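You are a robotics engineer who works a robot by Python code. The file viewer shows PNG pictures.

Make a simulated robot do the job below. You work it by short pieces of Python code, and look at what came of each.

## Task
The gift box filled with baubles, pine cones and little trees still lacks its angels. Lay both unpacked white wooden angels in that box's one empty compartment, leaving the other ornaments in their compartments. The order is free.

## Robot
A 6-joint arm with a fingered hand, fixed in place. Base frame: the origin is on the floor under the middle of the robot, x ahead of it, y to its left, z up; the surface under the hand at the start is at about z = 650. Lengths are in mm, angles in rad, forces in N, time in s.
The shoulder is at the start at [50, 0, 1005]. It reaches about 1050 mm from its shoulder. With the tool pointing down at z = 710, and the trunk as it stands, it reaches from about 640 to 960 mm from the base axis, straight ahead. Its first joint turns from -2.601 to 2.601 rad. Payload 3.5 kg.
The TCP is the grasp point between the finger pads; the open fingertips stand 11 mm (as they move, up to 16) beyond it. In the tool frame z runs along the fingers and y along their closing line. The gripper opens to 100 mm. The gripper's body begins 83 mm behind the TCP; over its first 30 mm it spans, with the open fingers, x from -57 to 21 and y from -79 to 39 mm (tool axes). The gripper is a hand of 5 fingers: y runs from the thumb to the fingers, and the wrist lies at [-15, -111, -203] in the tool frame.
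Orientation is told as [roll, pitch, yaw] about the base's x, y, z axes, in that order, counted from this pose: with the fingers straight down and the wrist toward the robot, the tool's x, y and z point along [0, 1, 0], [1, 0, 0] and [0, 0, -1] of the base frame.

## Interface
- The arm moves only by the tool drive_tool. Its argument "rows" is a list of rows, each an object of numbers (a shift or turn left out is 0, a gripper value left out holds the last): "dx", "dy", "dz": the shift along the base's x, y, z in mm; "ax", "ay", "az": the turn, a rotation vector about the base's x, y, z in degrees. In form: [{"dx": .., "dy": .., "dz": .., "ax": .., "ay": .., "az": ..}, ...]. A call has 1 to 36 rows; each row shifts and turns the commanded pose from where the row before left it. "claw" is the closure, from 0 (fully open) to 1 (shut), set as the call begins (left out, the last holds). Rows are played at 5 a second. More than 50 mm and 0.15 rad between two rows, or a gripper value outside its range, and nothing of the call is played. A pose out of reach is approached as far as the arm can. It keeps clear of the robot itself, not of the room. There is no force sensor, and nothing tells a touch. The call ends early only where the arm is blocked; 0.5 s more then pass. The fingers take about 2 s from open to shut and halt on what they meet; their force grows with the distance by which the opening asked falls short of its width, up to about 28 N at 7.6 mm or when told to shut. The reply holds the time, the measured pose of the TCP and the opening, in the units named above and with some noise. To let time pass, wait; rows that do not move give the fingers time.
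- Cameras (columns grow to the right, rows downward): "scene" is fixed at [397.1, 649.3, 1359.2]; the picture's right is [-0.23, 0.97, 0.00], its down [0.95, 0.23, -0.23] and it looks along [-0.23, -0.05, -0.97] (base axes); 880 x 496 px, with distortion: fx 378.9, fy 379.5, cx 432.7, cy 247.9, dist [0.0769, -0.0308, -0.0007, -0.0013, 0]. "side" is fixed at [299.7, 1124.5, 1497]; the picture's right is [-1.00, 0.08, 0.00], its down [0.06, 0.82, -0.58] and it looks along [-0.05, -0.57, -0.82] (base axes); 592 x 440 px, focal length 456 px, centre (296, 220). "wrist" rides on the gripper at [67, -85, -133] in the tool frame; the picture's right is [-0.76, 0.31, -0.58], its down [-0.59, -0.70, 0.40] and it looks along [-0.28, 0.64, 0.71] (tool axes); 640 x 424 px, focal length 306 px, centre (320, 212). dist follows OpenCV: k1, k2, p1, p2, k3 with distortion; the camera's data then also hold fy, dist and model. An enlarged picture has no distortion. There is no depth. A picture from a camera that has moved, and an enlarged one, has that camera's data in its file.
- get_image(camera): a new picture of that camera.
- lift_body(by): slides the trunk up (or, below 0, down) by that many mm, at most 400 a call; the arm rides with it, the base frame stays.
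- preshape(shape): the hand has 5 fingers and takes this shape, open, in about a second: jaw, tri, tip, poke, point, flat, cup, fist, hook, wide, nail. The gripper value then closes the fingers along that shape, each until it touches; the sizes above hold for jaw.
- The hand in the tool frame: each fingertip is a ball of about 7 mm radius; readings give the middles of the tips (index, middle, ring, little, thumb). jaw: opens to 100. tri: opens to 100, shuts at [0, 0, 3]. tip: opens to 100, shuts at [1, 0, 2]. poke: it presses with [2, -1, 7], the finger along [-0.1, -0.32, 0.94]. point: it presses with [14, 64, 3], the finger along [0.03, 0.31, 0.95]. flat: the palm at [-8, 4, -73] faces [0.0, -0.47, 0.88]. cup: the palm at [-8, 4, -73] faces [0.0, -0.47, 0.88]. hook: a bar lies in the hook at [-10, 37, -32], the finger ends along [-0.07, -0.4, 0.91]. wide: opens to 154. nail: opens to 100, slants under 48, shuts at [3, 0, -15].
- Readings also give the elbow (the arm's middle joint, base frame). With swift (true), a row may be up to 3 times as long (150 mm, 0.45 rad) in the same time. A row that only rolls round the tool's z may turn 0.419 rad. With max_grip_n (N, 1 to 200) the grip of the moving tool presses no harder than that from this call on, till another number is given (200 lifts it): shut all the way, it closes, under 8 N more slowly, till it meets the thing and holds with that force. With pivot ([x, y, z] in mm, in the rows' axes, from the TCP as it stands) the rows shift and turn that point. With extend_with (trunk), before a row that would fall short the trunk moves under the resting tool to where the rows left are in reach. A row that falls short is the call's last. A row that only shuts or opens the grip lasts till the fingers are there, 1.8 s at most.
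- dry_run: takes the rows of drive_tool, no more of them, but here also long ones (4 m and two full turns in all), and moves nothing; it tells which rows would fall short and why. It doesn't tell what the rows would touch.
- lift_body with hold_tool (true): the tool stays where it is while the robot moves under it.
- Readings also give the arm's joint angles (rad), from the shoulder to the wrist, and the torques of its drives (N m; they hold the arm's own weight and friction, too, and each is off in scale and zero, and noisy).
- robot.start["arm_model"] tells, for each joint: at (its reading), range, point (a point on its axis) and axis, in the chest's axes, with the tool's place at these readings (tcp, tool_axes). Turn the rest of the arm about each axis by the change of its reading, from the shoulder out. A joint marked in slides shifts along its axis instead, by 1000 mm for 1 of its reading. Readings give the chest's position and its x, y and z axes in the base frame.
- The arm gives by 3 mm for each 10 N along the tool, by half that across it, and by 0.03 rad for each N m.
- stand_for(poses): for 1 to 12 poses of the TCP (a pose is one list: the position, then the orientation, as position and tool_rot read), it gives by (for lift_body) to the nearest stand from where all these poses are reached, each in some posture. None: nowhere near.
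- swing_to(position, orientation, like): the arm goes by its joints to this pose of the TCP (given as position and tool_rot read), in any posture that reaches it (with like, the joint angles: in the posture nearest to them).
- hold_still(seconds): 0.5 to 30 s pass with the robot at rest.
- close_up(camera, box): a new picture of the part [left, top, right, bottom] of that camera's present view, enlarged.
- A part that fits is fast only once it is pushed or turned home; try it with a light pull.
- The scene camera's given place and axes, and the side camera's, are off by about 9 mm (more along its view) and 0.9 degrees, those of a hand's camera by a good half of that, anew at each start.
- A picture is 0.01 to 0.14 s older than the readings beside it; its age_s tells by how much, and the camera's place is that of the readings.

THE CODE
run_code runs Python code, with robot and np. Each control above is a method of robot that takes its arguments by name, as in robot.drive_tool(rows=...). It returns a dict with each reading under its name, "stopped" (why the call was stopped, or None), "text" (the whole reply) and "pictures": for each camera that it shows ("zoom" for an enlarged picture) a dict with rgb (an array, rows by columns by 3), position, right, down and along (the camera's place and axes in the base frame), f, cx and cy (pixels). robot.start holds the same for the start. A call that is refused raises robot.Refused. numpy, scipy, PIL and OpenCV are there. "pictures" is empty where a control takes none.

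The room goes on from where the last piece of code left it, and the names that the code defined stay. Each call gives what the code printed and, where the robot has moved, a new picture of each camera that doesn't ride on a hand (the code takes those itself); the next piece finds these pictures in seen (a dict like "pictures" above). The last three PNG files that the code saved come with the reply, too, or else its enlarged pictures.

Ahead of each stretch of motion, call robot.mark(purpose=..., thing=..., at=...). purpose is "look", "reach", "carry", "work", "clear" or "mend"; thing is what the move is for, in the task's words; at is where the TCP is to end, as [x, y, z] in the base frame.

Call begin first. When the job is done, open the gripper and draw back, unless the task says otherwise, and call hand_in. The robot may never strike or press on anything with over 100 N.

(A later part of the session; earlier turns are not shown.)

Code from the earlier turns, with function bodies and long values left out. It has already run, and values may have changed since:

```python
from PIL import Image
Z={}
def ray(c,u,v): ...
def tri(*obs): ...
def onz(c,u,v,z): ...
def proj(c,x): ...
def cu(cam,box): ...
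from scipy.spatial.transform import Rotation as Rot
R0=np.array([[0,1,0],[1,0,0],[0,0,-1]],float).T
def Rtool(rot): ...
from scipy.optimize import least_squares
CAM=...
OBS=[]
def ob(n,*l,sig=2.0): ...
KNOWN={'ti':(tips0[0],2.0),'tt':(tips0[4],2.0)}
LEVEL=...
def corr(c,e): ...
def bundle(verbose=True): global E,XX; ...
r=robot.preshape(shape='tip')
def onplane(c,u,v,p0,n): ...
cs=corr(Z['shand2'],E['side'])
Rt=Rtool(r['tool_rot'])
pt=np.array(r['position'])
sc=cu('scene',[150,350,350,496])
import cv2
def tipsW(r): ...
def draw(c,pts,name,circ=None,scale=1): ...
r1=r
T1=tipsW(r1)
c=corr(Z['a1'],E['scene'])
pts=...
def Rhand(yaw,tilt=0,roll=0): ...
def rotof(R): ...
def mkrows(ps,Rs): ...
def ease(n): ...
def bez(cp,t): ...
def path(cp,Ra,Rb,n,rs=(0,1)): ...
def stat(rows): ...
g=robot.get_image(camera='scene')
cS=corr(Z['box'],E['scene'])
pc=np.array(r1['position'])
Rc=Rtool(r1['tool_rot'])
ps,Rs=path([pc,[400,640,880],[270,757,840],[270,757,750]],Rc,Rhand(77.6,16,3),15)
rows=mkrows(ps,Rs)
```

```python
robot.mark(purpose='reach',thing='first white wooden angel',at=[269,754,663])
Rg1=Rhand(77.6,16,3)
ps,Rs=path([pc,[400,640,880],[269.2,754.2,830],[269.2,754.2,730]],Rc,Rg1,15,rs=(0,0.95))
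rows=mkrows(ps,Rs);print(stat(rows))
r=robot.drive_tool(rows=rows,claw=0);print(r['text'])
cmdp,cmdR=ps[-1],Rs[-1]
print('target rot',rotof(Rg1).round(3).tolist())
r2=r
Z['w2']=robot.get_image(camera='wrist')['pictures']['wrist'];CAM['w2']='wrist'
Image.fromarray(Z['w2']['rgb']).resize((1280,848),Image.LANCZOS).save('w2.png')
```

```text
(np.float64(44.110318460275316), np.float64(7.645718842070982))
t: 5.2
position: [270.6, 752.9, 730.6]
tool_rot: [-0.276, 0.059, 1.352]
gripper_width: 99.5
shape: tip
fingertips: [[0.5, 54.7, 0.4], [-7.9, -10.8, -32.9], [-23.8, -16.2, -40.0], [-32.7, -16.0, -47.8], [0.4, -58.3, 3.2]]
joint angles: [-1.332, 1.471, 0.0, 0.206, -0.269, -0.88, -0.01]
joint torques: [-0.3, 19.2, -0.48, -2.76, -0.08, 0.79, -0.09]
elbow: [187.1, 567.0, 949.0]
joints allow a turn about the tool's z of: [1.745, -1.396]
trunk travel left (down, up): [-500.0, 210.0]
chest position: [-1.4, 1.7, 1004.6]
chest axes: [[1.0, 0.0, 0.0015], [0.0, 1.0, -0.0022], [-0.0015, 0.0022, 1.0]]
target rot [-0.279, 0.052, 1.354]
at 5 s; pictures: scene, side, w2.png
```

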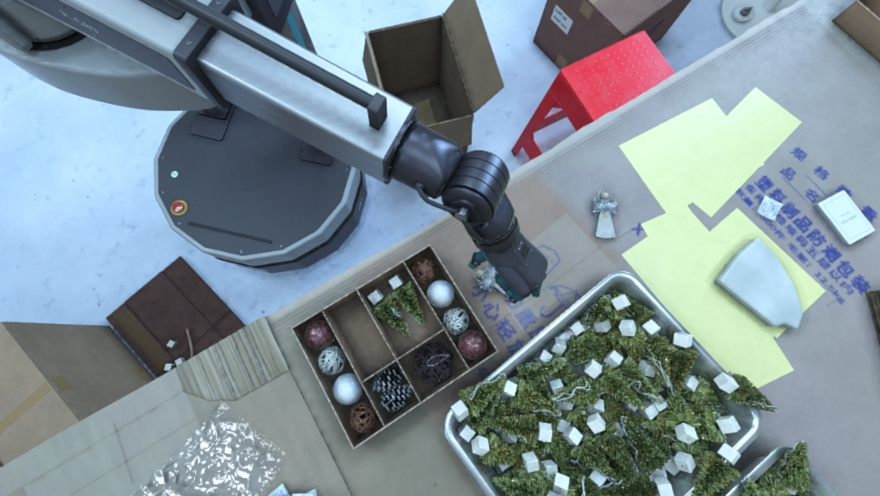

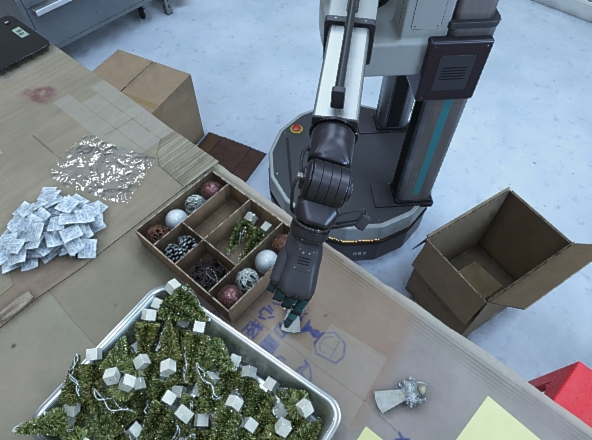

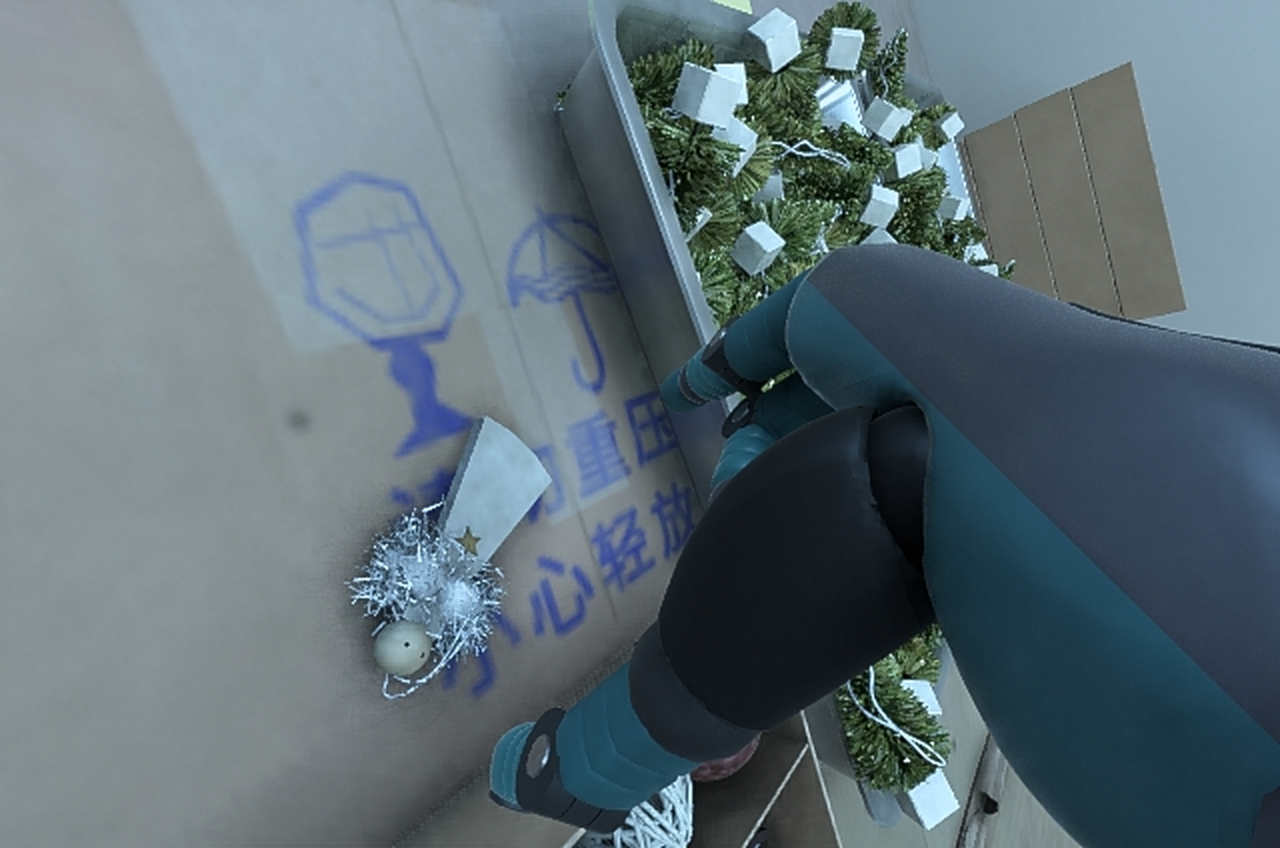

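```python
Z['w2a']=cu('wrist',[140,195,330,360]);CAM['w2a']='wrist'
Z['s2h']=cu('side',[245,255,345,345]);CAM['s2h']='side'
Z['c2h']=cu('scene',[450,235,560,320]);CAM['c2h']='scene'
T2=tipsW(r2)
def up(c,name,k=2): Image.fromarray(c['rgb']).resize((c['rgb'].shape[1]*k,c['rgb'].shape[0]*k),Image.LANCZOS).save(name)
draw(corr(Z['w2a'],E['wrist']),[XX[k] for k in ['a1L','a1R','a1head','a1star','dot']],'a.png',scale=2)
draw(corr(Z['s2h'],E['side']),T2,'b.png',7,scale=2)
draw(corr(Z['c2h'],E['scene']),T2,'c.png',7)
```

```text
at 5 s; pictures: a.png, b.png, c.png
```

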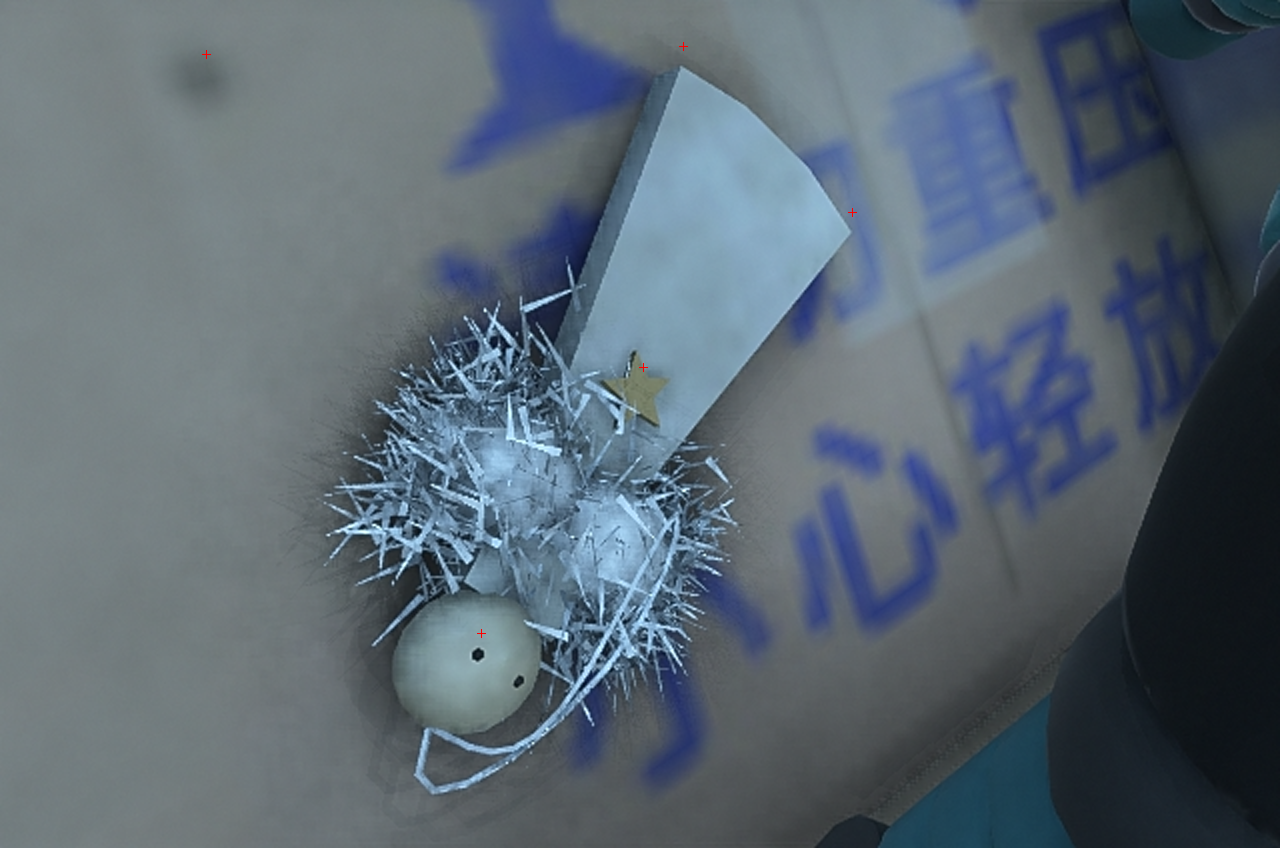

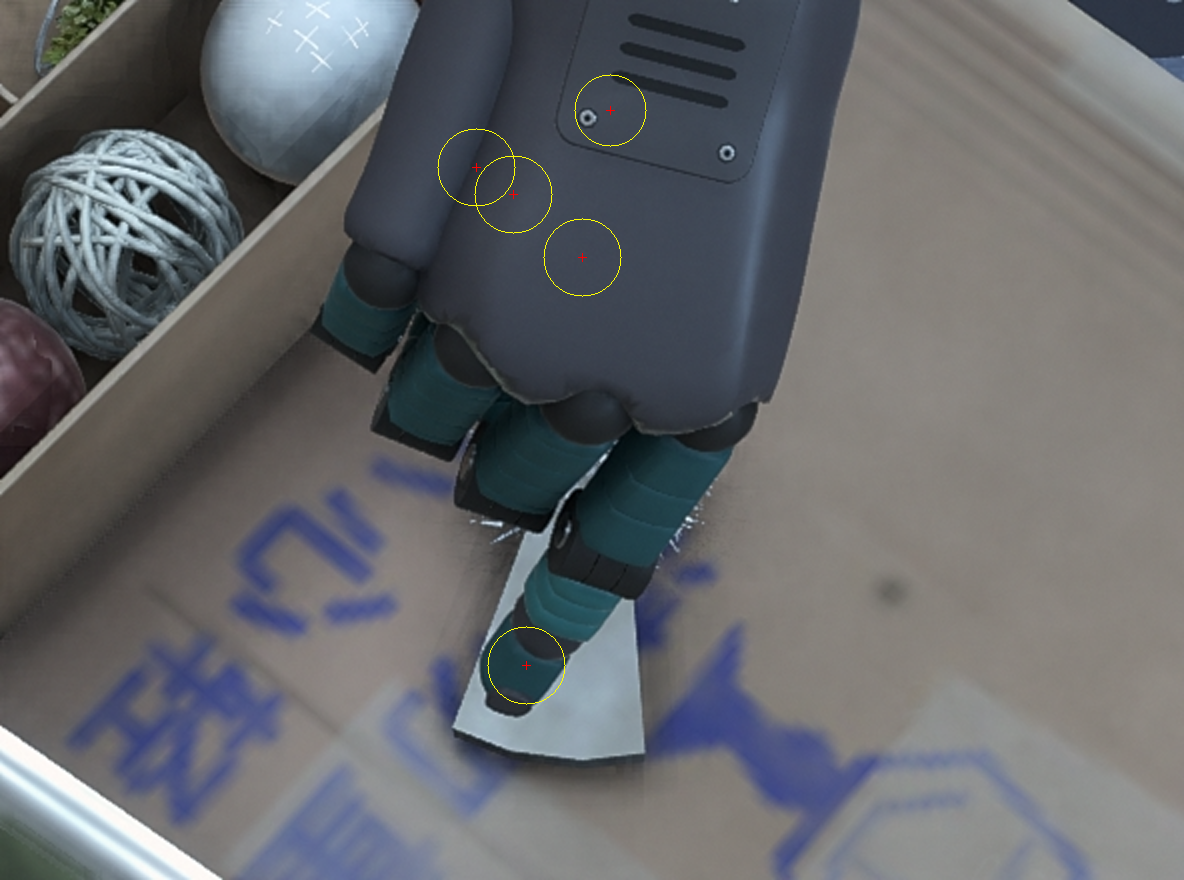

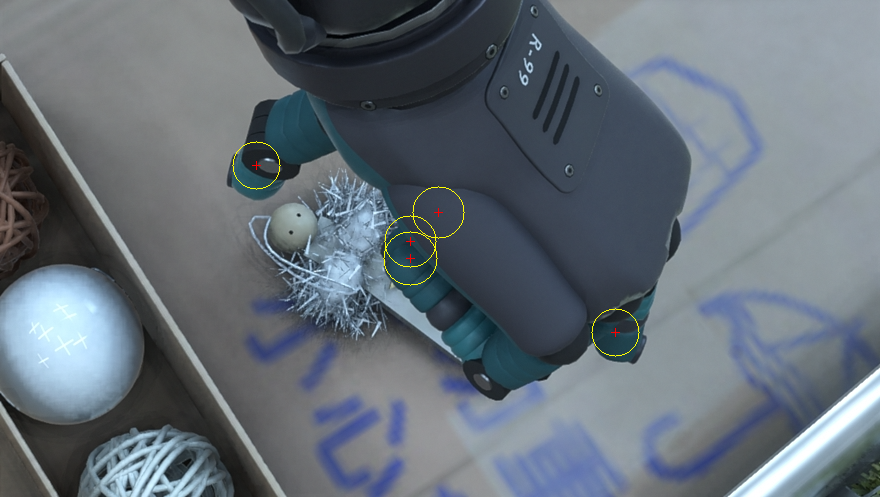

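```python
ob('a1L',('w2a',340.5,33));ob('a1R',('w2a',425.5,116));ob('a1head',('w2a',233,331));ob('a1star',('w2a',318,195));ob('dot',('w2a',100.5,40),sig=3)
KNOWN['ti2']=(T2[0],1.0);KNOWN['tt2']=(T2[4],1.0)
ob('ti2',('s2h',259.5,335),('c2h',620,338),sig=3.5);ob('tt2',('c2h',256,173),sig=3.5)
GRP={'wbox':0,'wfing':0,'w2':1,'w2a':1}
def bundle(verbose=True,show=None):
    global E,XX,EG
    names=sorted({o[0] for o in OBS})
    x0=[]
    for n in names:
        if n in KNOWN: x0.append(KNOWN[n][0])
        else: x0.append(tri(*[(Z[c],u,v) for m,c,u,v,sg in OBS if m==n])[0])
    cams=['scene','side','wrist'];ng=max(GRP.values())+1;N=18+6*ng
    sc=np.array([1,1,1,.001,.001,.001])
    def un(x):
        return {c:x[6*i:6*i+6]*sc for i,c in enumerate(cams)},[x[18+6*i:24+6*i]*sc for i in range(ng)],{n:x[N+3*i:N+3+3*i] for i,n in enumerate(names)}
    def cams_(E,EG): return {k:corr(Z[k],E[CAM[k]]+(EG[GRP[k]] if k in GRP else 0)) for k in {o[1] for o in OBS}}
    def res(x):
        E,EG,XX=un(x);r=[];cc=cams_(E,EG)
        for n,c,u,v,sg in OBS: r+=list((proj(cc[c],XX[n])-[u,v])/sg)
        for c in cams:
            k=0.6 if c=='wrist' else 1
            r+=list(E[c][:3]/(k*np.array([5,5,8])))+list(E[c][3:]/(k*0.009))
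        for e in EG: r+=list(e[:3]/0.6)+list(e[3:]/0.002)
        for n,(p,sg) in KNOWN.items(): r+=list((XX[n]-p)/sg)
        for L in LEVEL:
            z=np.array([XX[n][2] for n in L]);r+=list((z-z.mean())/0.5)
        return np.array(r)
    sol=least_squares(res,np.r_[np.zeros(N),np.ravel(x0)])
    E,EG,XX=un(sol.x);cc=cams_(E,EG)
    sd=np.sqrt(np.diag(np.linalg.inv(sol.jac.T@sol.jac)))
    if verbose:
        print('cost',sol.cost)
        for c in cams: print(c,E[c][:3],np.degrees(E[c][3:]).round(2).tolist())
        for i,n in enumerate(names):
            if show is None or n[0] in show: print(n,XX[n],sd[N+3*i:N+3+3*i],[ (o[1],(proj(cc[o[1]],XX[n])-o[2:4]).round(0).tolist()) for o in OBS if o[0]==n])
bundle()
print(T2[0],T2[4])
```

```text
cost 12.394939789011906
scene [ 4.8 -1.8 -4.3] [-0.09, 0.23, 0.25]
side [ 4.5 -0.9  9.9] [-0.02, 0.04, -0.45]
wrist [2.8 5.4 3.2] [-0.23, -0.01, -0.2]
B1 [431.1 421.7 708.2] [1.3 1.6 1.9] [('comp', [0.0, -0.0]), ('sbox', [-1.0, -0.0])]
B2 [238.7 613.3 708.2] [1.4 1.5 1.9] [('box', [-0.0, -0.0]), ('sbox', [-0.0, 1.0])]
B3 [389.1 764.2 708.2] [1.3 1.3 1.9] [('box', [-1.0, -1.0]), ('sbox', [-1.0, 1.0])]
B4 [582.1 573.1 708.2] [1.4 1.2 1.9] [('scn2', [0.0, 0.0]), ('sbox', [-1.0, -1.0]), ('wbox', [-0.0, 1.0])]
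C1 [392.5 463.1 708.2] [1.1 1.3 1.9] [('comp', [-0.0, -0.0]), ('scomp', [-0.0, 1.0])]
C2 [345.8 509.4 708.2] [1.  1.2 1.9] [('comp', [-1.0, -1.0]), ('scomp', [-0.0, 1.0])]
C3 [442.3 604.  708.1] [1.  1.  1.9] [('comp', [1.0, -0.0]), ('scomp', [-0.0, -1.0]), ('wbox', [-0.0, -0.0])]
C4 [486.3 559.9 708.1] [1.1 1.1 1.9] [('comp', [1.0, 0.0]), ('scomp', [0.0, -1.0]), ('wbox', [0.0, 0.0])]
D [439.4 606.6 708.2] [1.  1.  1.9] [('comp', [-0.0, 1.0]), ('scomp', [1.0, -0.0])]
F1 [391.  463.5 658.1] [1.5 2.8 5.3] [('comp', [-0.0, 0.0]), ('scomp', [0.0, -0.0])]
G [541.2 611.9 708.2] [1.3 1.1 1.9] [('scn2', [1.0, 0.0]), ('wbox', [0.0, 1.0])]
a1L [258.6 795.7 659.2] [0.9 0.9 1.5] [('a1', [0.0, 1.0]), ('sa1', [-0.0, -0.0]), ('w2a', [-0.0, -0.0])]
a1R [295.3 787.9 659.2] [0.9 0.9 1.4] [('a1', [0.0, 0.0]), ('sa1', [-0.0, -1.0]), ('w2a', [-1.0, -1.0])]
a1head [260.2 713.5 663.5] [0.8 0.8 1.6] [('a1', [-1.0, -1.0]), ('sa1', [0.0, 1.0]), ('w2a', [1.0, -0.0])]
a1star [268.2 750.4 663.3] [0.8 0.8 1.5] [('a1', [-1.0, 0.0]), ('sa1', [0.0, 1.0]), ('w2a', [0.0, -0.0])]
a2L [137.2 913.7 659.1] [1.3 1.3 1.5] [('a2', [0.0, -0.0]), ('sa2', [-0.0, 0.0])]
a2R [130.2 950.6 659.1] [1.3 1.4 1.5] [('a2', [0.0, 1.0]), ('sa2', [0.0, -0.0])]
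a2head [ 54.7 917.3 663.6] [1.5 1.5 1.7] [('a2', [-0.0, 0.0]), ('sa2', [0.0, 0.0])]
a2star [ 91.8 924.1 663.2] [1.4 1.4 1.6] [('a2', [1.0, 0.0]), ('sa2', [0.0, -1.0])]
dot [206.4 763.3 653.4] [0.9 0.9 1.8] [('a1', [-0.0, 0.0]), ('sa1', [-0.0, -0.0]), ('w2a', [-1.0, -1.0])]
ti [597.1 513.6 903.9] [1.6 1.8 1.7] [('shand', [1.0, 1.0])]
ti1 [596.8 508.6 903.8] [0.5 0.5 0.5] [('wi', [-0.0, 3.0])]
ti2 [282.5 806.  727.1] [0.8 0.8 0.9] [('s2h', [1.0, 2.0]), ('c2h', [-1.0, -1.0])]
tt [484.2 508.4 901.2] [1.5 1.8 1.7] [('shand', [2.0, -0.0])]
tt1 [483.6 508.4 900.6] [0.6 0.6 0.7] [('wt', [10.0, 5.0])]
tt2 [259.3 695.2 730.6] [0.8 0.8 1. ] [('c2h', [3.0, -3.0])]
[282.1 806.3 726.9] [258.4 695.8 730.9]
at 5 s; pictures: none, as the robot has not moved
```

```python
def go(dp,Rn=None,n=6,cps=None,rs=(0,1),**kw):
    global cmdp,cmdR
    Rn=cmdR if Rn is None else Rn
    cp=[cmdp]+[cmdp+np.array(c,float) for c in (cps or [])]+[cmdp+np.array(dp,float)]
    ps,Rs=path(cp,cmdR,Rn,n,rs);rows=mkrows(ps,Rs);print(stat(rows))
    r=robot.drive_tool(rows=rows,**kw);print(r['text'])
    cmdp,cmdR=ps[-1],Rs[-1];return r
r3=go([-2.8,-0.4,-65.8],Rhand(77.6,16,2),n=7,cps=[[-2.8,-0.4,-33]],rs=(0,0.7))
T3=tipsW(r3);print(T3[0],T3[4])
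Z['w3']=cu('wrist',[190,150,420,424]);CAM['w3']='wrist';GRP['w3']=2
Z['s3']=cu('side',[255,275,335,350]);CAM['s3']='side'
Z['c3']=cu('scene',[455,240,545,315]);CAM['c3']='scene'
draw(corr(Z['w3'],E['wrist']),[XX[k] for k in ['a1L','a1R','a1head','a1star','dot']],'a.png',scale=2)
draw(corr(Z['s3'],E['side']),[T3[0]],'b.png',7,scale=2)
draw(corr(Z['c3'],E['scene']),[T3[0],T3[4]],'c.png',7)
```

```text
(np.float64(12.864930229266797), np.float64(0.27905039566847206))
t: 6.9
position: [267.9, 752.1, 663.2]
tool_rot: [-0.274, 0.036, 1.354]
gripper_width: 99.5
shape: tip
fingertips: [[0.5, 54.7, 0.4], [-7.9, -10.8, -32.9], [-23.8, -16.2, -40.0], [-32.7, -16.0, -47.8], [0.4, -58.3, 3.2]]
joint angles: [-1.339, 1.372, 0.0, 0.211, -0.307, -0.763, 0.045]
joint torques: [-1.38, 19.96, -0.22, -5.52, -0.04, 0.85, -0.11]
elbow: [182.8, 560.8, 886.6]
joints allow a turn about the tool's z of: [1.571, -1.396]
trunk travel left (down, up): [-500.0, 210.0]
chest position: [-1.4, 1.7, 1004.6]
chest axes: [[1.0, 0.0, 0.0015], [0.0, 1.0, -0.0022], [-0.0015, 0.0022, 1.0]]
[279.3 805.5 660.7] [255.8 695.  662.1]
at 7 s; pictures: scene, side, a.png, b.png, c.png
```

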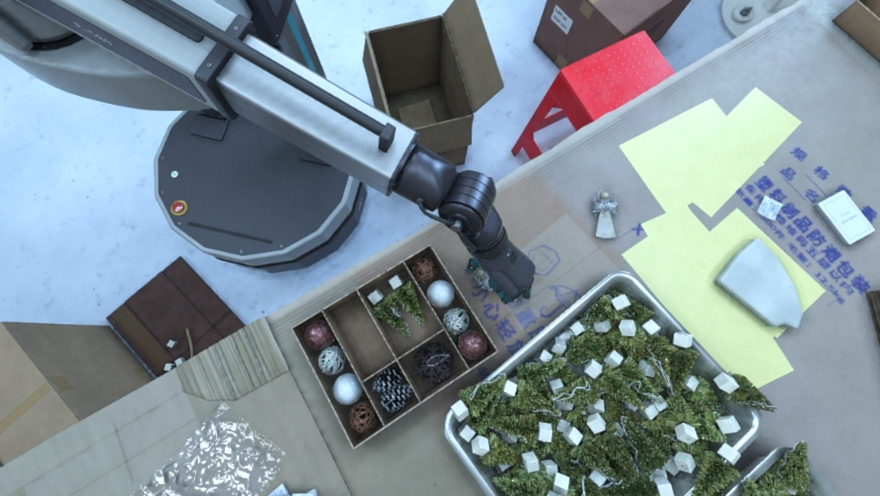

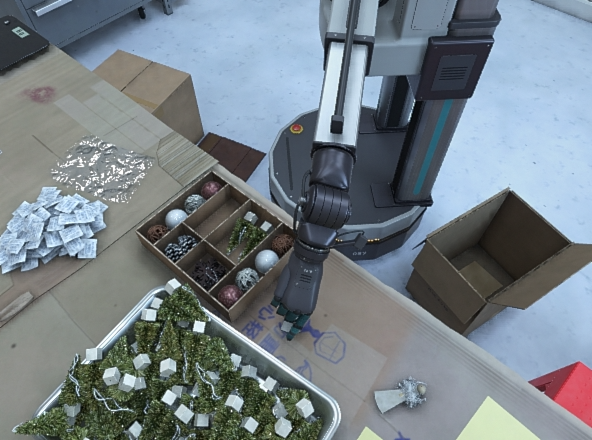

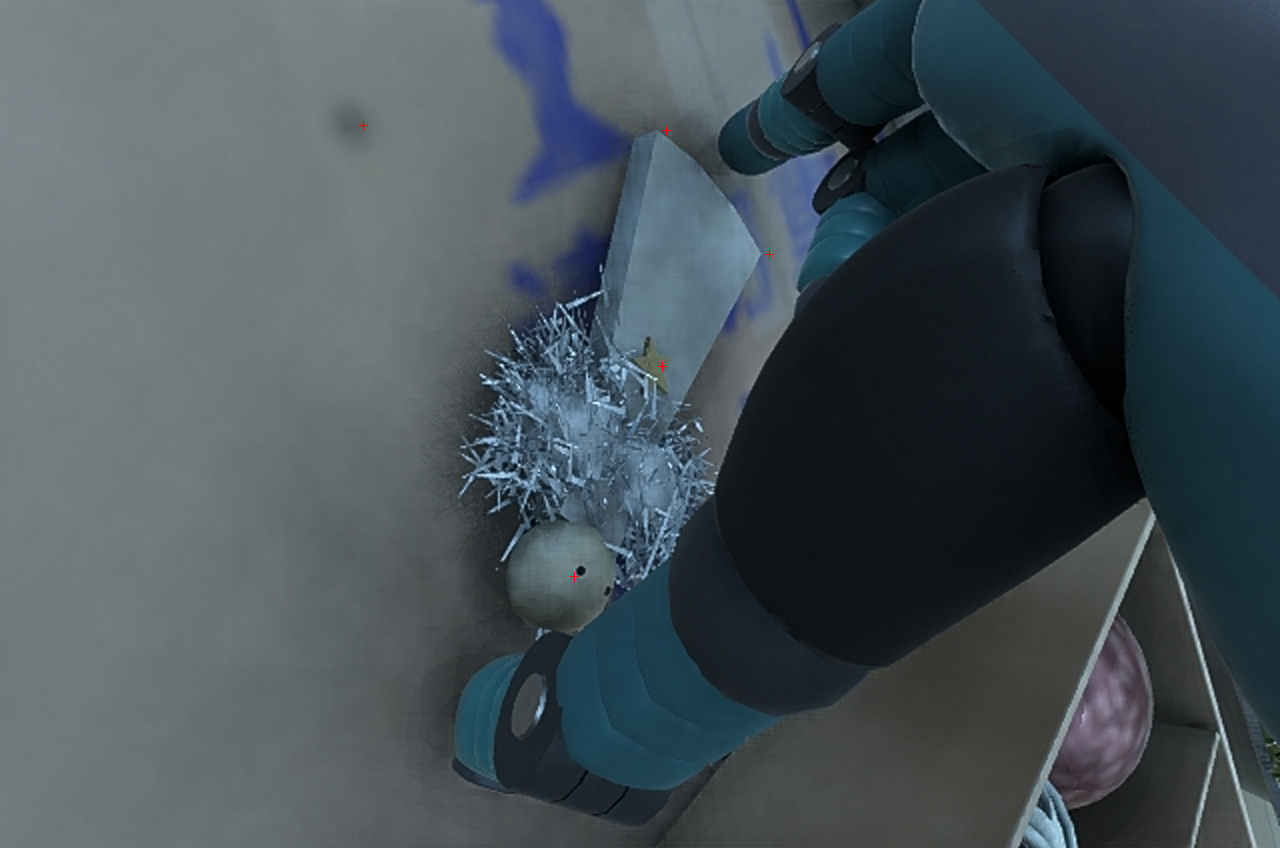

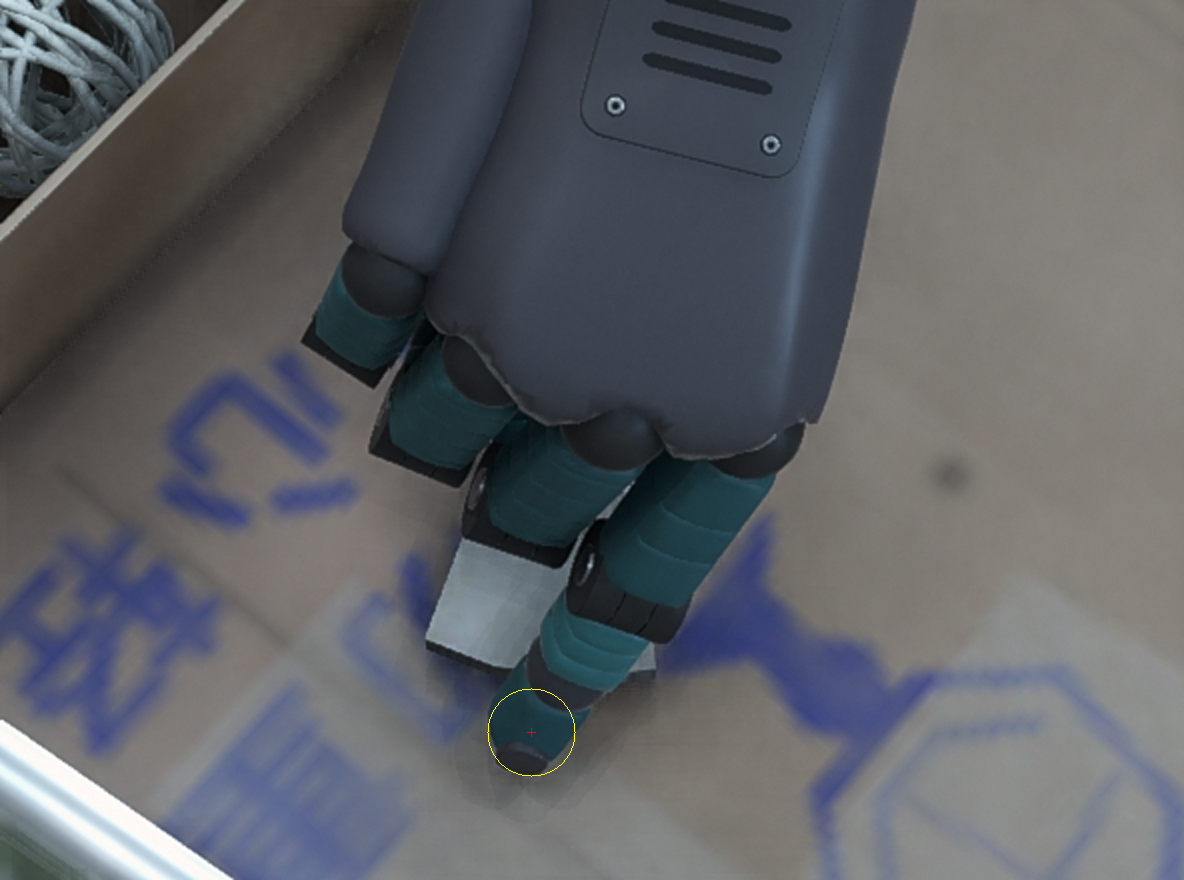

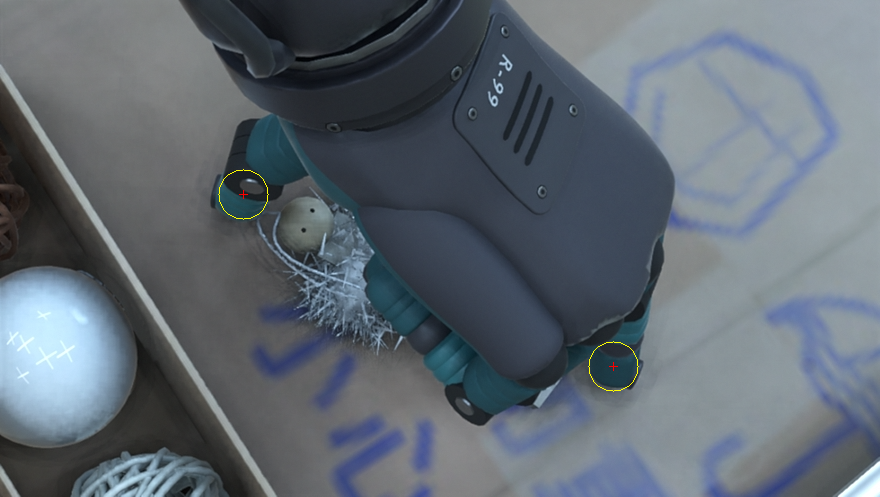

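```python
ob('a1L',('w3',657/2,132/2));ob('a1R',('w3',761/2,255/2));ob('a1head',('w3',561/2,576/2));ob('a1star',('w3',652/2,366/2));ob('dot',('w3',350/2,123/2),sig=3)
KNOWN['ti3']=(T3[0],1.0);KNOWN['tt3']=(T3[4],1.0)
ob('ti3',('w3',748/2,147/2),sig=1.5);ob('ti3',('s3',531/2,728/2),('c3',613,366),sig=3);ob('tt3',('c3',243,193),sig=3)
bundle(show='adt')
print([e.round(4).tolist() for e in EG])
```

```text
cost 14.94271347379698
scene [ 4.9 -1.8 -4.1] [-0.1, 0.22, 0.26]
side [ 4.7 -1.2  9. ] [-0.08, 0.04, -0.42]
wrist [2.8 5.4 3.4] [-0.2, -0.07, -0.24]
a1L [258.4 795.9 657.5] [0.7 0.7 1. ] [('a1', [-0.0, 1.0]), ('sa1', [0.0, -0.0]), ('w2a', [-1.0, -0.0]), ('w3', [0.0, -0.0])]
a1R [295.3 788.1 657.5] [0.7 0.7 1. ] [('a1', [0.0, 1.0]), ('sa1', [-0.0, -0.0]), ('w2a', [-1.0, -0.0]), ('w3', [0.0, -0.0])]
a1head [260.1 713.6 661.7] [0.6 0.6 1.1] [('a1', [-2.0, -1.0]), ('sa1', [0.0, 1.0]), ('w2a', [0.0, -1.0]), ('w3', [1.0, 0.0])]
a1star [268.1 750.6 661.7] [0.6 0.6 1. ] [('a1', [-1.0, 0.0]), ('sa1', [1.0, 1.0]), ('w2a', [-0.0, -0.0]), ('w3', [1.0, 0.0])]
a2L [136.9 914.3 657.5] [1.  1.  1.1] [('a2', [0.0, -0.0]), ('sa2', [-0.0, -0.0])]
a2R [129.8 951.3 657.5] [1.1 1.1 1.1] [('a2', [0.0, 1.0]), ('sa2', [0.0, -0.0])]
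a2head [ 54.1 917.9 661.8] [1.2 1.2 1.2] [('a2', [-0.0, 0.0]), ('sa2', [0.0, 0.0])]
a2star [ 91.3 924.6 661.5] [1.1 1.1 1.2] [('a2', [1.0, 0.0]), ('sa2', [0.0, -1.0])]
dot [206.  763.5 651.5] [0.7 0.7 1.3] [('a1', [-0.0, 0.0]), ('sa1', [0.0, -0.0]), ('w2a', [-1.0, -1.0]), ('w3', [1.0, 1.0])]
ti [597.1 513.7 903.8] [1.5 1.8 1.7] [('shand', [1.0, 1.0])]
ti1 [596.8 508.7 903.8] [0.5 0.5 0.5] [('wi', [1.0, 4.0])]
ti2 [282.5 806.1 726.9] [0.7 0.7 0.9] [('s2h', [1.0, 1.0]), ('c2h', [-0.0, -1.0])]
ti3 [279.7 805.5 661.2] [0.6 0.6 0.8] [('w3', [-1.0, -1.0]), ('s3', [-1.0, -1.0]), ('c3', [-0.0, 0.0])]
tt [484.1 508.5 901.1] [1.5 1.8 1.7] [('shand', [2.0, -0.0])]
tt1 [483.7 508.5 900.6] [0.6 0.6 0.7] [('wt', [10.0, 7.0])]
tt2 [259.4 695.2 730.6] [0.8 0.8 1. ] [('c2h', [3.0, -3.0])]
tt3 [255.7 695.  662.1] [0.7 0.7 1. ] [('c3', [-0.0, 0.0])]
[[0.0958, 0.3092, 0.0655, -0.001, 0.0004, -0.0006], [-0.5688, -0.6258, -0.0486, 0.0014, -0.0015, 0.0005], [0.3266, -0.0623, 0.0539, 0.0003, 0.0004, -0.0004]]
at 7 s; pictures: none, as the robot has not moved
```

```python
r=go([0.2,0,-1.3],n=1)
r=robot.drive_tool(rows=[{}],claw=1,max_grip_n=5);print(r['text'])
r4=r;T4=tipsW(r4);print(T4[0],T4[4])
Z['w4']=cu('wrist',[190,150,420,424]);CAM['w4']='wrist'
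Z['c4']=cu('scene',[455,240,545,315]);CAM['c4']='scene'
draw(corr(Z['w4'],E['wrist']),[XX[k] for k in ['a1L','a1R','a1head','a1star','dot']],'a.png',scale=2)
draw(corr(Z['c4'],E['scene']),[T4[0],T4[4]],'c.png',7)
```

```text
(np.float64(1.3152946437965438), np.float64(0.0))
t: 7.4
position: [267.6, 751.5, 662.1]
tool_rot: [-0.274, 0.036, 1.354]
gripper_width: 99.5
shape: tip
fingertips: [[0.5, 54.7, 0.4], [-7.9, -10.8, -32.9], [-23.8, -16.2, -40.0], [-32.7, -16.0, -47.8], [0.4, -58.3, 3.2]]
joint angles: [-1.337, 1.37, 0.0, 0.211, -0.305, -0.763, 0.045]
joint torques: [-0.49, 19.43, -0.64, -4.9, 0.01, 0.89, -0.08]
elbow: [186.2, 564.4, 885.8]
joints allow a turn about the tool's z of: [1.571, -1.396]
trunk travel left (down, up): [-500.0, 210.0]
chest position: [-1.4, 1.7, 1004.6]
chest axes: [[1.0, 0.0, 0.0015], [0.0, 1.0, -0.0022], [-0.0015, 0.0022, 1.0]]
t: 9.1
position: [267.1, 753.2, 663.9]
tool_rot: [-0.277, 0.032, 1.351]
gripper_width: 80.0
shape: tip
fingertips: [[0.1, 47.7, 2.0], [-8.1, -15.1, -43.1], [-23.4, -19.2, -48.4], [-30.5, -18.0, -57.0], [0.4, -43.1, 2.5]]
joint angles: [-1.337, 1.372, 0.0, 0.209, -0.307, -0.757, 0.047]
joint torques: [-0.2, 16.44, 0.09, -3.43, 0.04, 0.5, -0.05]
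elbow: [184.1, 564.4, 887.7]
joints allow a turn about the tool's z of: [1.571, -1.396]
trunk travel left (down, up): [-500.0, 210.0]
chest position: [-1.9, 1.6, 1005.1]
chest axes: [[1.0, 0.0, 0.0016], [0.0, 1.0, -0.0018], [-0.0016, 0.0018, 1.0]]
[277.9 799.6 660.4] [258.  711.  662.8]
at 9 s; pictures: scene, side, a.png, c.png
```

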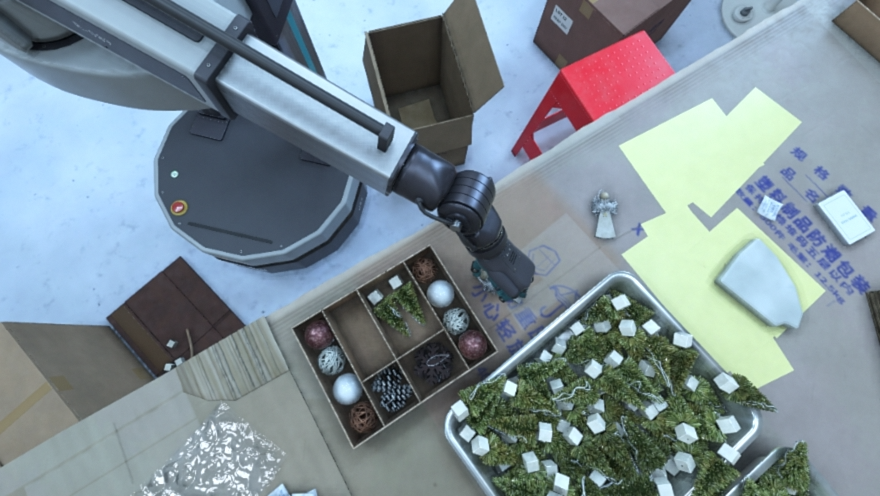

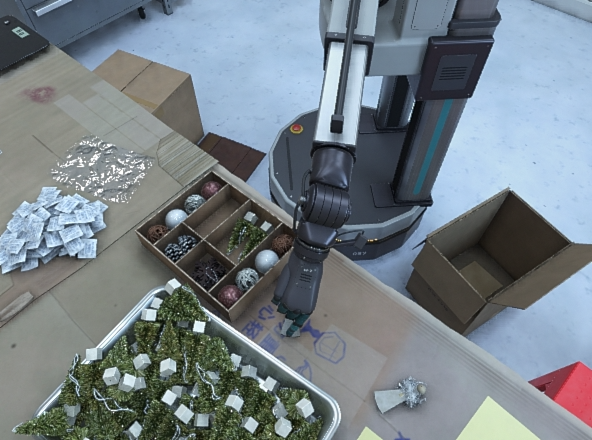

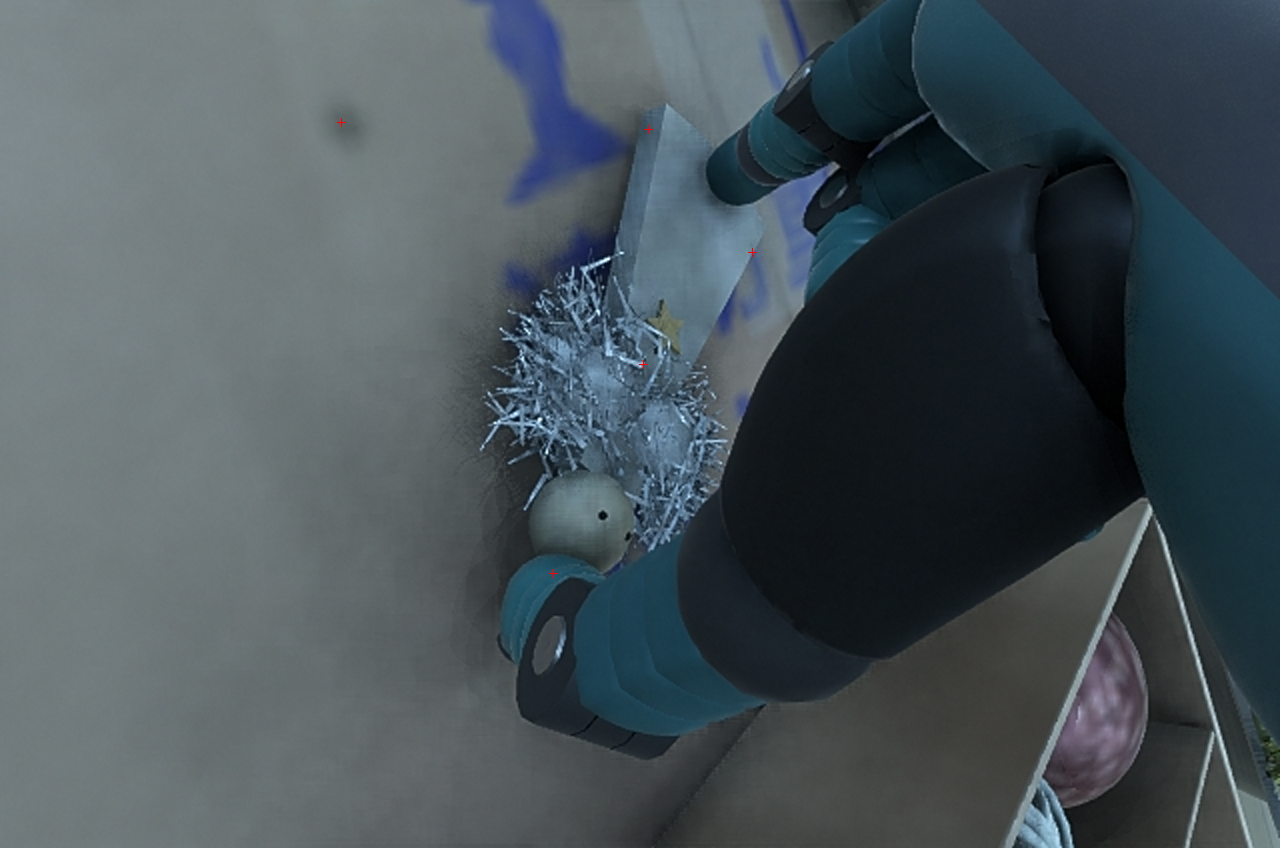

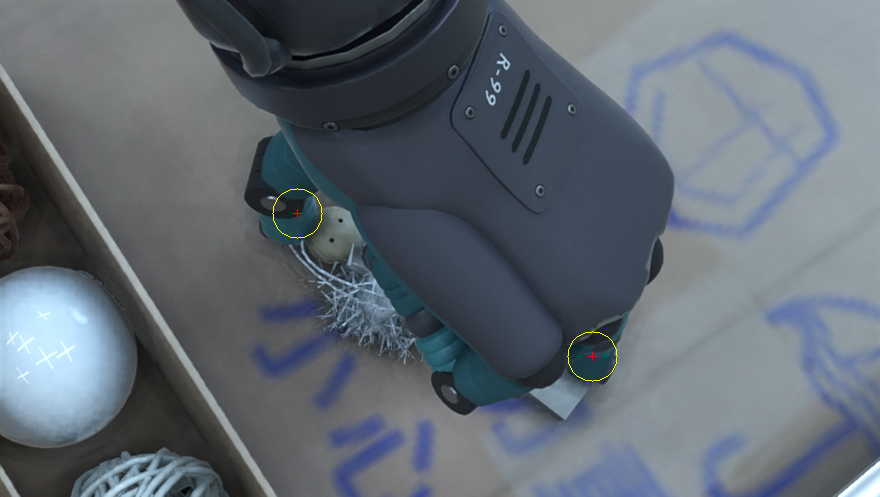

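```python
Z['w4b']=cu('wrist',[285,165,385,250]);CAM['w4b']='wrist'
Z['s4']=cu('side',[255,285,335,355]);CAM['s4']='side'
Z['w4c']=cu('wrist',[235,270,345,390]);CAM['w4c']='wrist'
draw(corr(Z['w4b'],E['wrist']),[T4[0]],'a.png',7,scale=2)
draw(corr(Z['s4'],E['side']),[T4[0]],'b.png',7,scale=2)
draw(corr(Z['w4c'],E['wrist']),[T4[4]],'c.png',7,scale=2)
cw=corr(Z['w4'],E['wrist']);cc_=corr(Z['c4'],E['scene'])
print('head',tri((cw,582/2,523/2),(cc_,333,234)))
print('hemR',tri((cw,764/2,228/2),(cc_,565,420)))
print('hemL',onz(cw,667/2,104/2,657.5))
```

```text
head (array([261.6, 721.7, 663.6]), [0.3, 0.3])
hemR (array([297.1, 795.5, 658. ]), [0.4, 0.4])
hemL [261.5 804.2 657.5]
at 9 s; pictures: a.png, b.png, c.png
```

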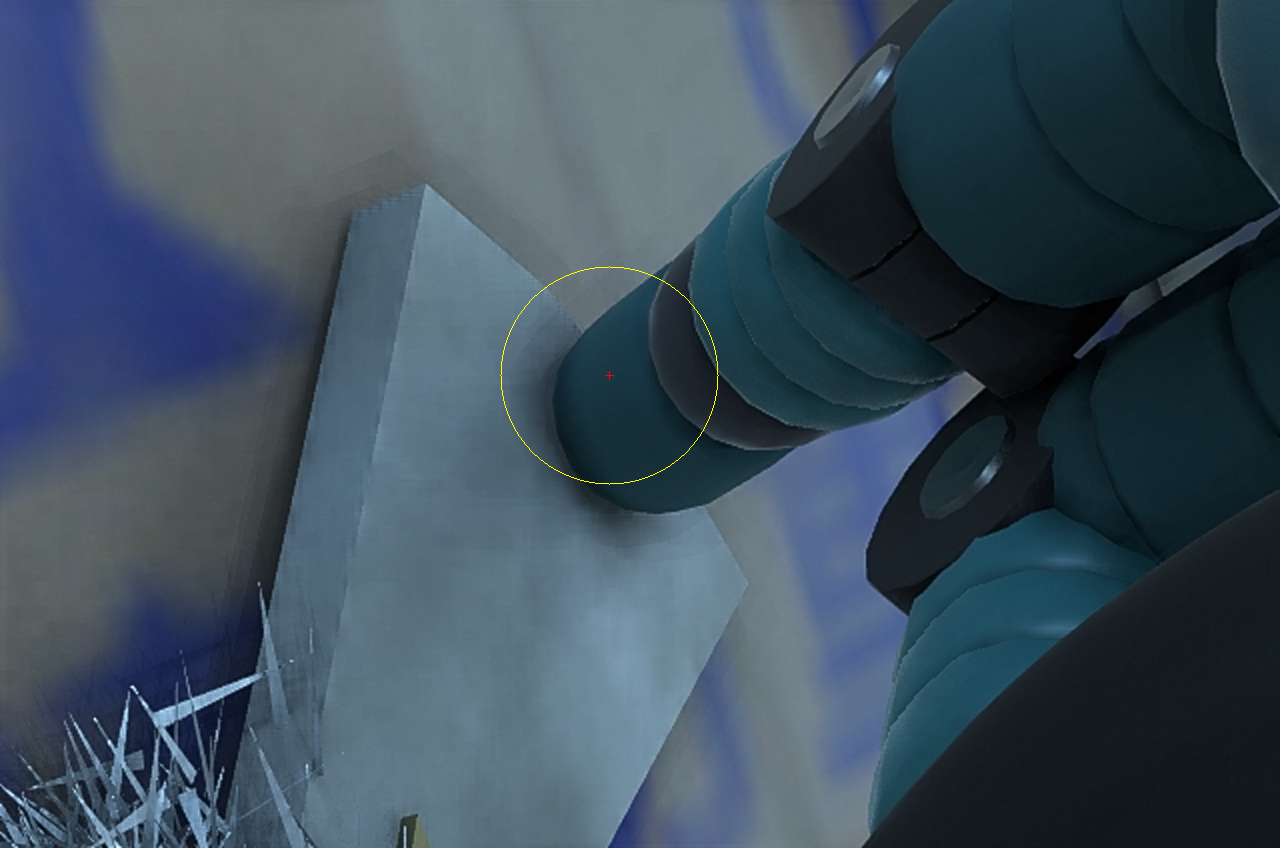

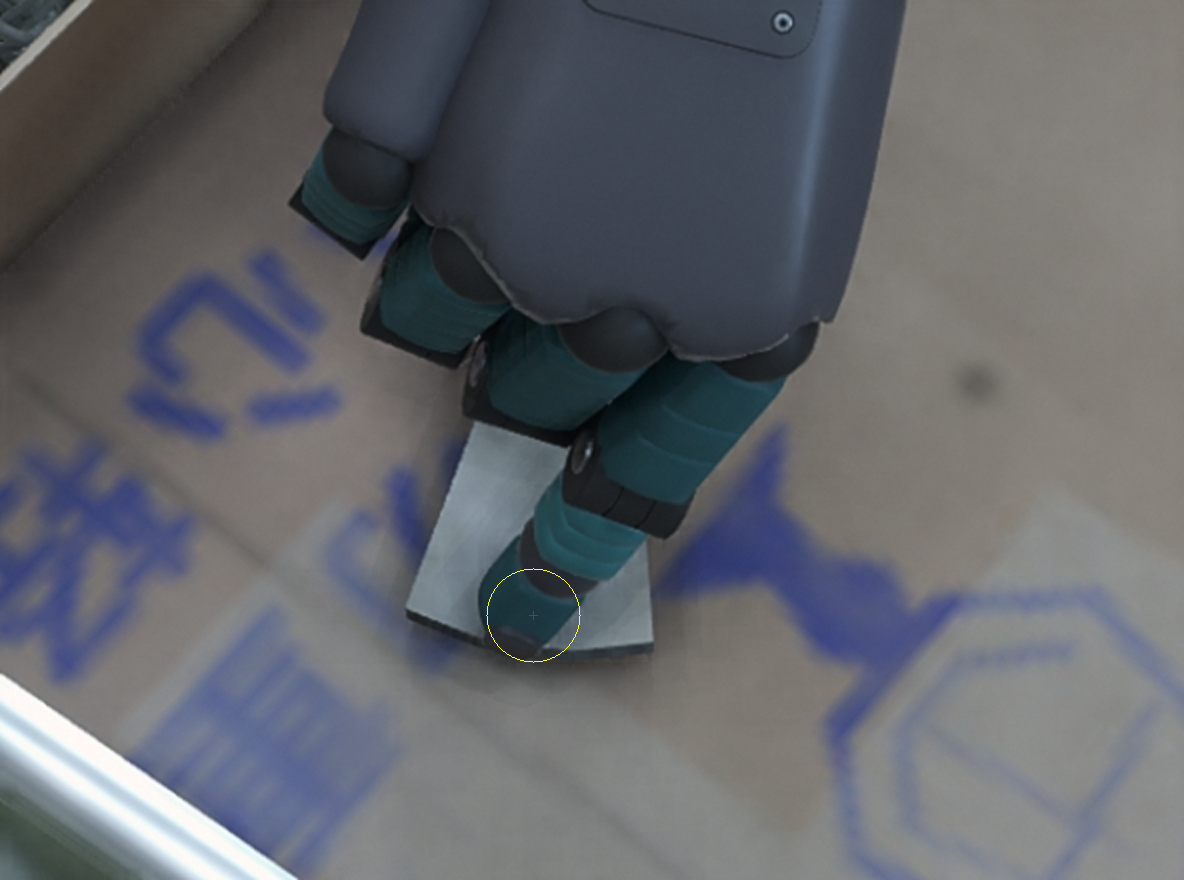

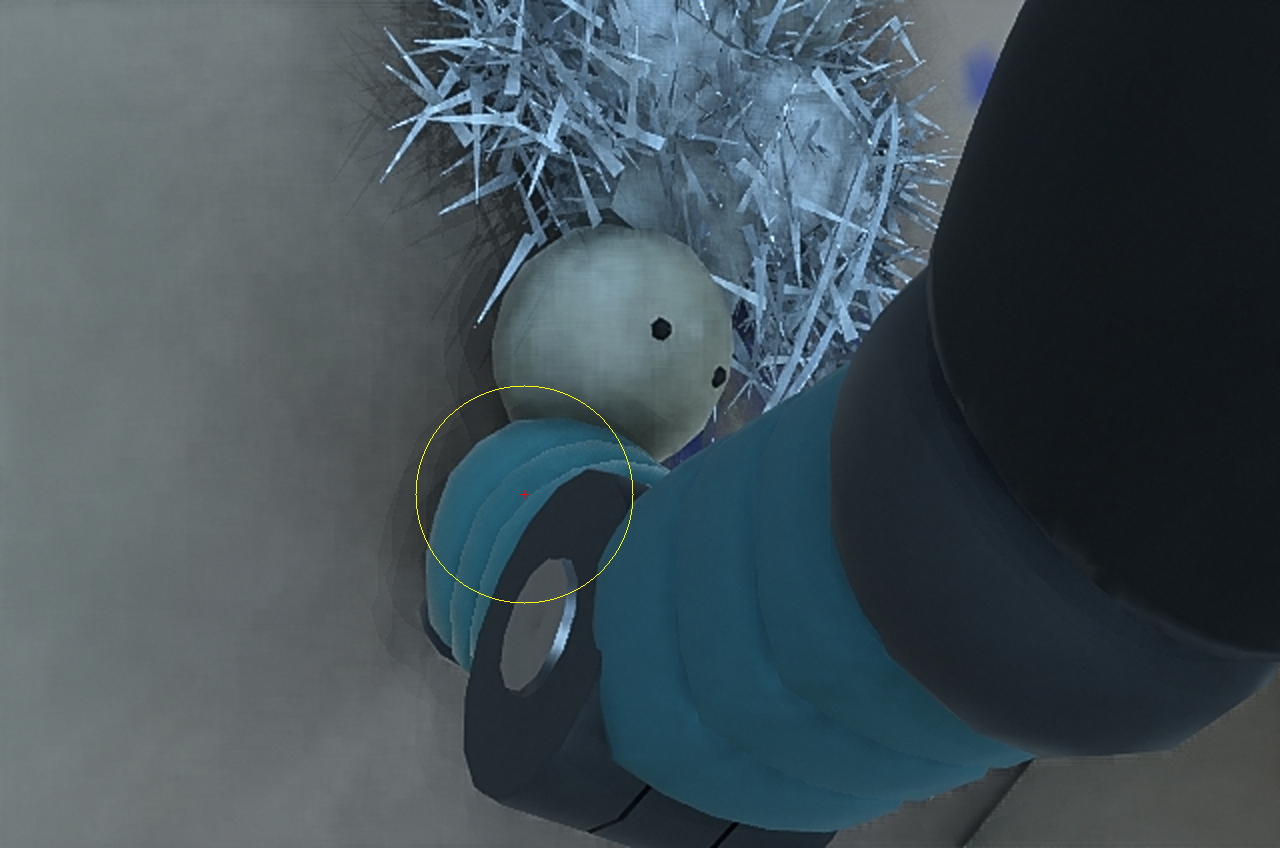

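```python
cwb=corr(Z['w4b'],E['wrist']);cs4=corr(Z['s4'],E['side']);cwc=corr(Z['w4c'],E['wrist'])
it,e=tri((cwb,661/2,406/2),(cs4,527/2,608/2));print('index seen',it,e,'read',T4[0],'tool diff',Rtool(r4['tool_rot']).T@(it-T4[0]))
hl,e=tri((cwb,427/2,184/2),(cs4,653/2,642/2));print('hemL top',hl,e)
hb,e=tri((cwb,352/2,213/2),(cs4,653/2,655/2));print('hemL bottom',hb,e)
hr,e=tri((cwb,749/2,583/2),(cs4,407/2,609/2),(cc_,565,420));print('hemR top',hr,e)
print('head',tri((cwc,613/2,345/2),(cc_,333,234)))
print('thumb',tri((cwc,553/2,545/2),(cc_,286,221)),T4[4])
Z['c4z']=cu('scene',[460,255,540,315])
Image.fromarray(Z['c4z']['rgb']).save('c.png')
```

```text
index seen [279.6 798.7 662.9] [1.1, 1.1] read [277.9 799.6 660.4] tool diff [-2.4 -0.6 -1.9]
hemL top [260.5 803.9 658.1] [0.5, 0.5]
hemL bottom [260.4 803.6 651.8] [0.5, 0.5]
hemR top [297.1 795.9 658.1] [0.7, 0.6, 0.2]
head (array([261.6, 721.7, 663.5]), [0.3, 0.3])
thumb (array([260.9, 708.5, 663.3]), [0.1, 0.1]) [258.  711.  662.8]
at 9 s; pictures: c.png
```

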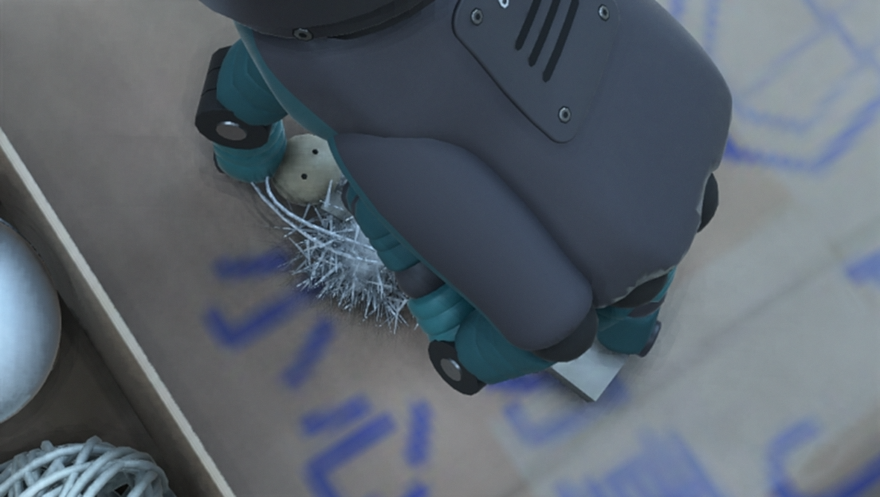

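```python
robot.mark(purpose='mend',thing='first white wooden angel',at=[270,760,662])
r5=go([2.4,8.3,8.5],Rhand(77.6,16,4),n=3,cps=[[0,0,8]],claw=0)
T5=tipsW(r5);print(T5[0],T5[4])
Z['w5']=cu('wrist',[190,150,420,424]);CAM['w5']='wrist';GRP['w5']=3
Z['s5']=cu('side',[255,285,335,355]);CAM['s5']='side'
Z['c5']=cu('scene',[460,250,545,315]);CAM['c5']='scene'
draw(corr(Z['w5'],E['wrist']),[T5[0],T5[4],XX['dot']],'a.png',7,scale=2)
draw(corr(Z['s5'],E['side']),[T5[0]],'b.png',7,scale=2)
draw(corr(Z['c5'],E['scene']),[T5[0],T5[4]],'c.png',7)
```

```text
(np.float64(5.386769342622396), np.float64(0.8888888888888893))
t: 10.1
position: [270.6, 761.7, 671.8]
tool_rot: [-0.278, 0.074, 1.353]
gripper_width: 99.2
shape: tip
fingertips: [[0.9, 55.7, -0.5], [-8.1, -12.0, -32.9], [-23.7, -17.2, -41.3], [-32.3, -16.5, -49.4], [0.6, -58.2, 3.1]]
joint angles: [-1.337, 1.393, 0.0, 0.225, -0.29, -0.819, 0.019]
joint torques: [-0.67, 20.19, -0.34, -4.62, -0.06, 0.77, -0.13]
elbow: [187.7, 579.7, 898.4]
joints allow a turn about the tool's z of: [1.571, -1.396]
trunk travel left (down, up): [-500.0, 210.0]
chest position: [-1.8, 2.1, 1005.1]
chest axes: [[1.0, 0.0, 0.0015], [0.0, 1.0, -0.0022], [-0.0015, 0.0022, 1.0]]
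[281.6 816.2 667.9] [258.3 704.7 673. ]
at 10 s; pictures: scene, side, a.png, b.png, c.png
```

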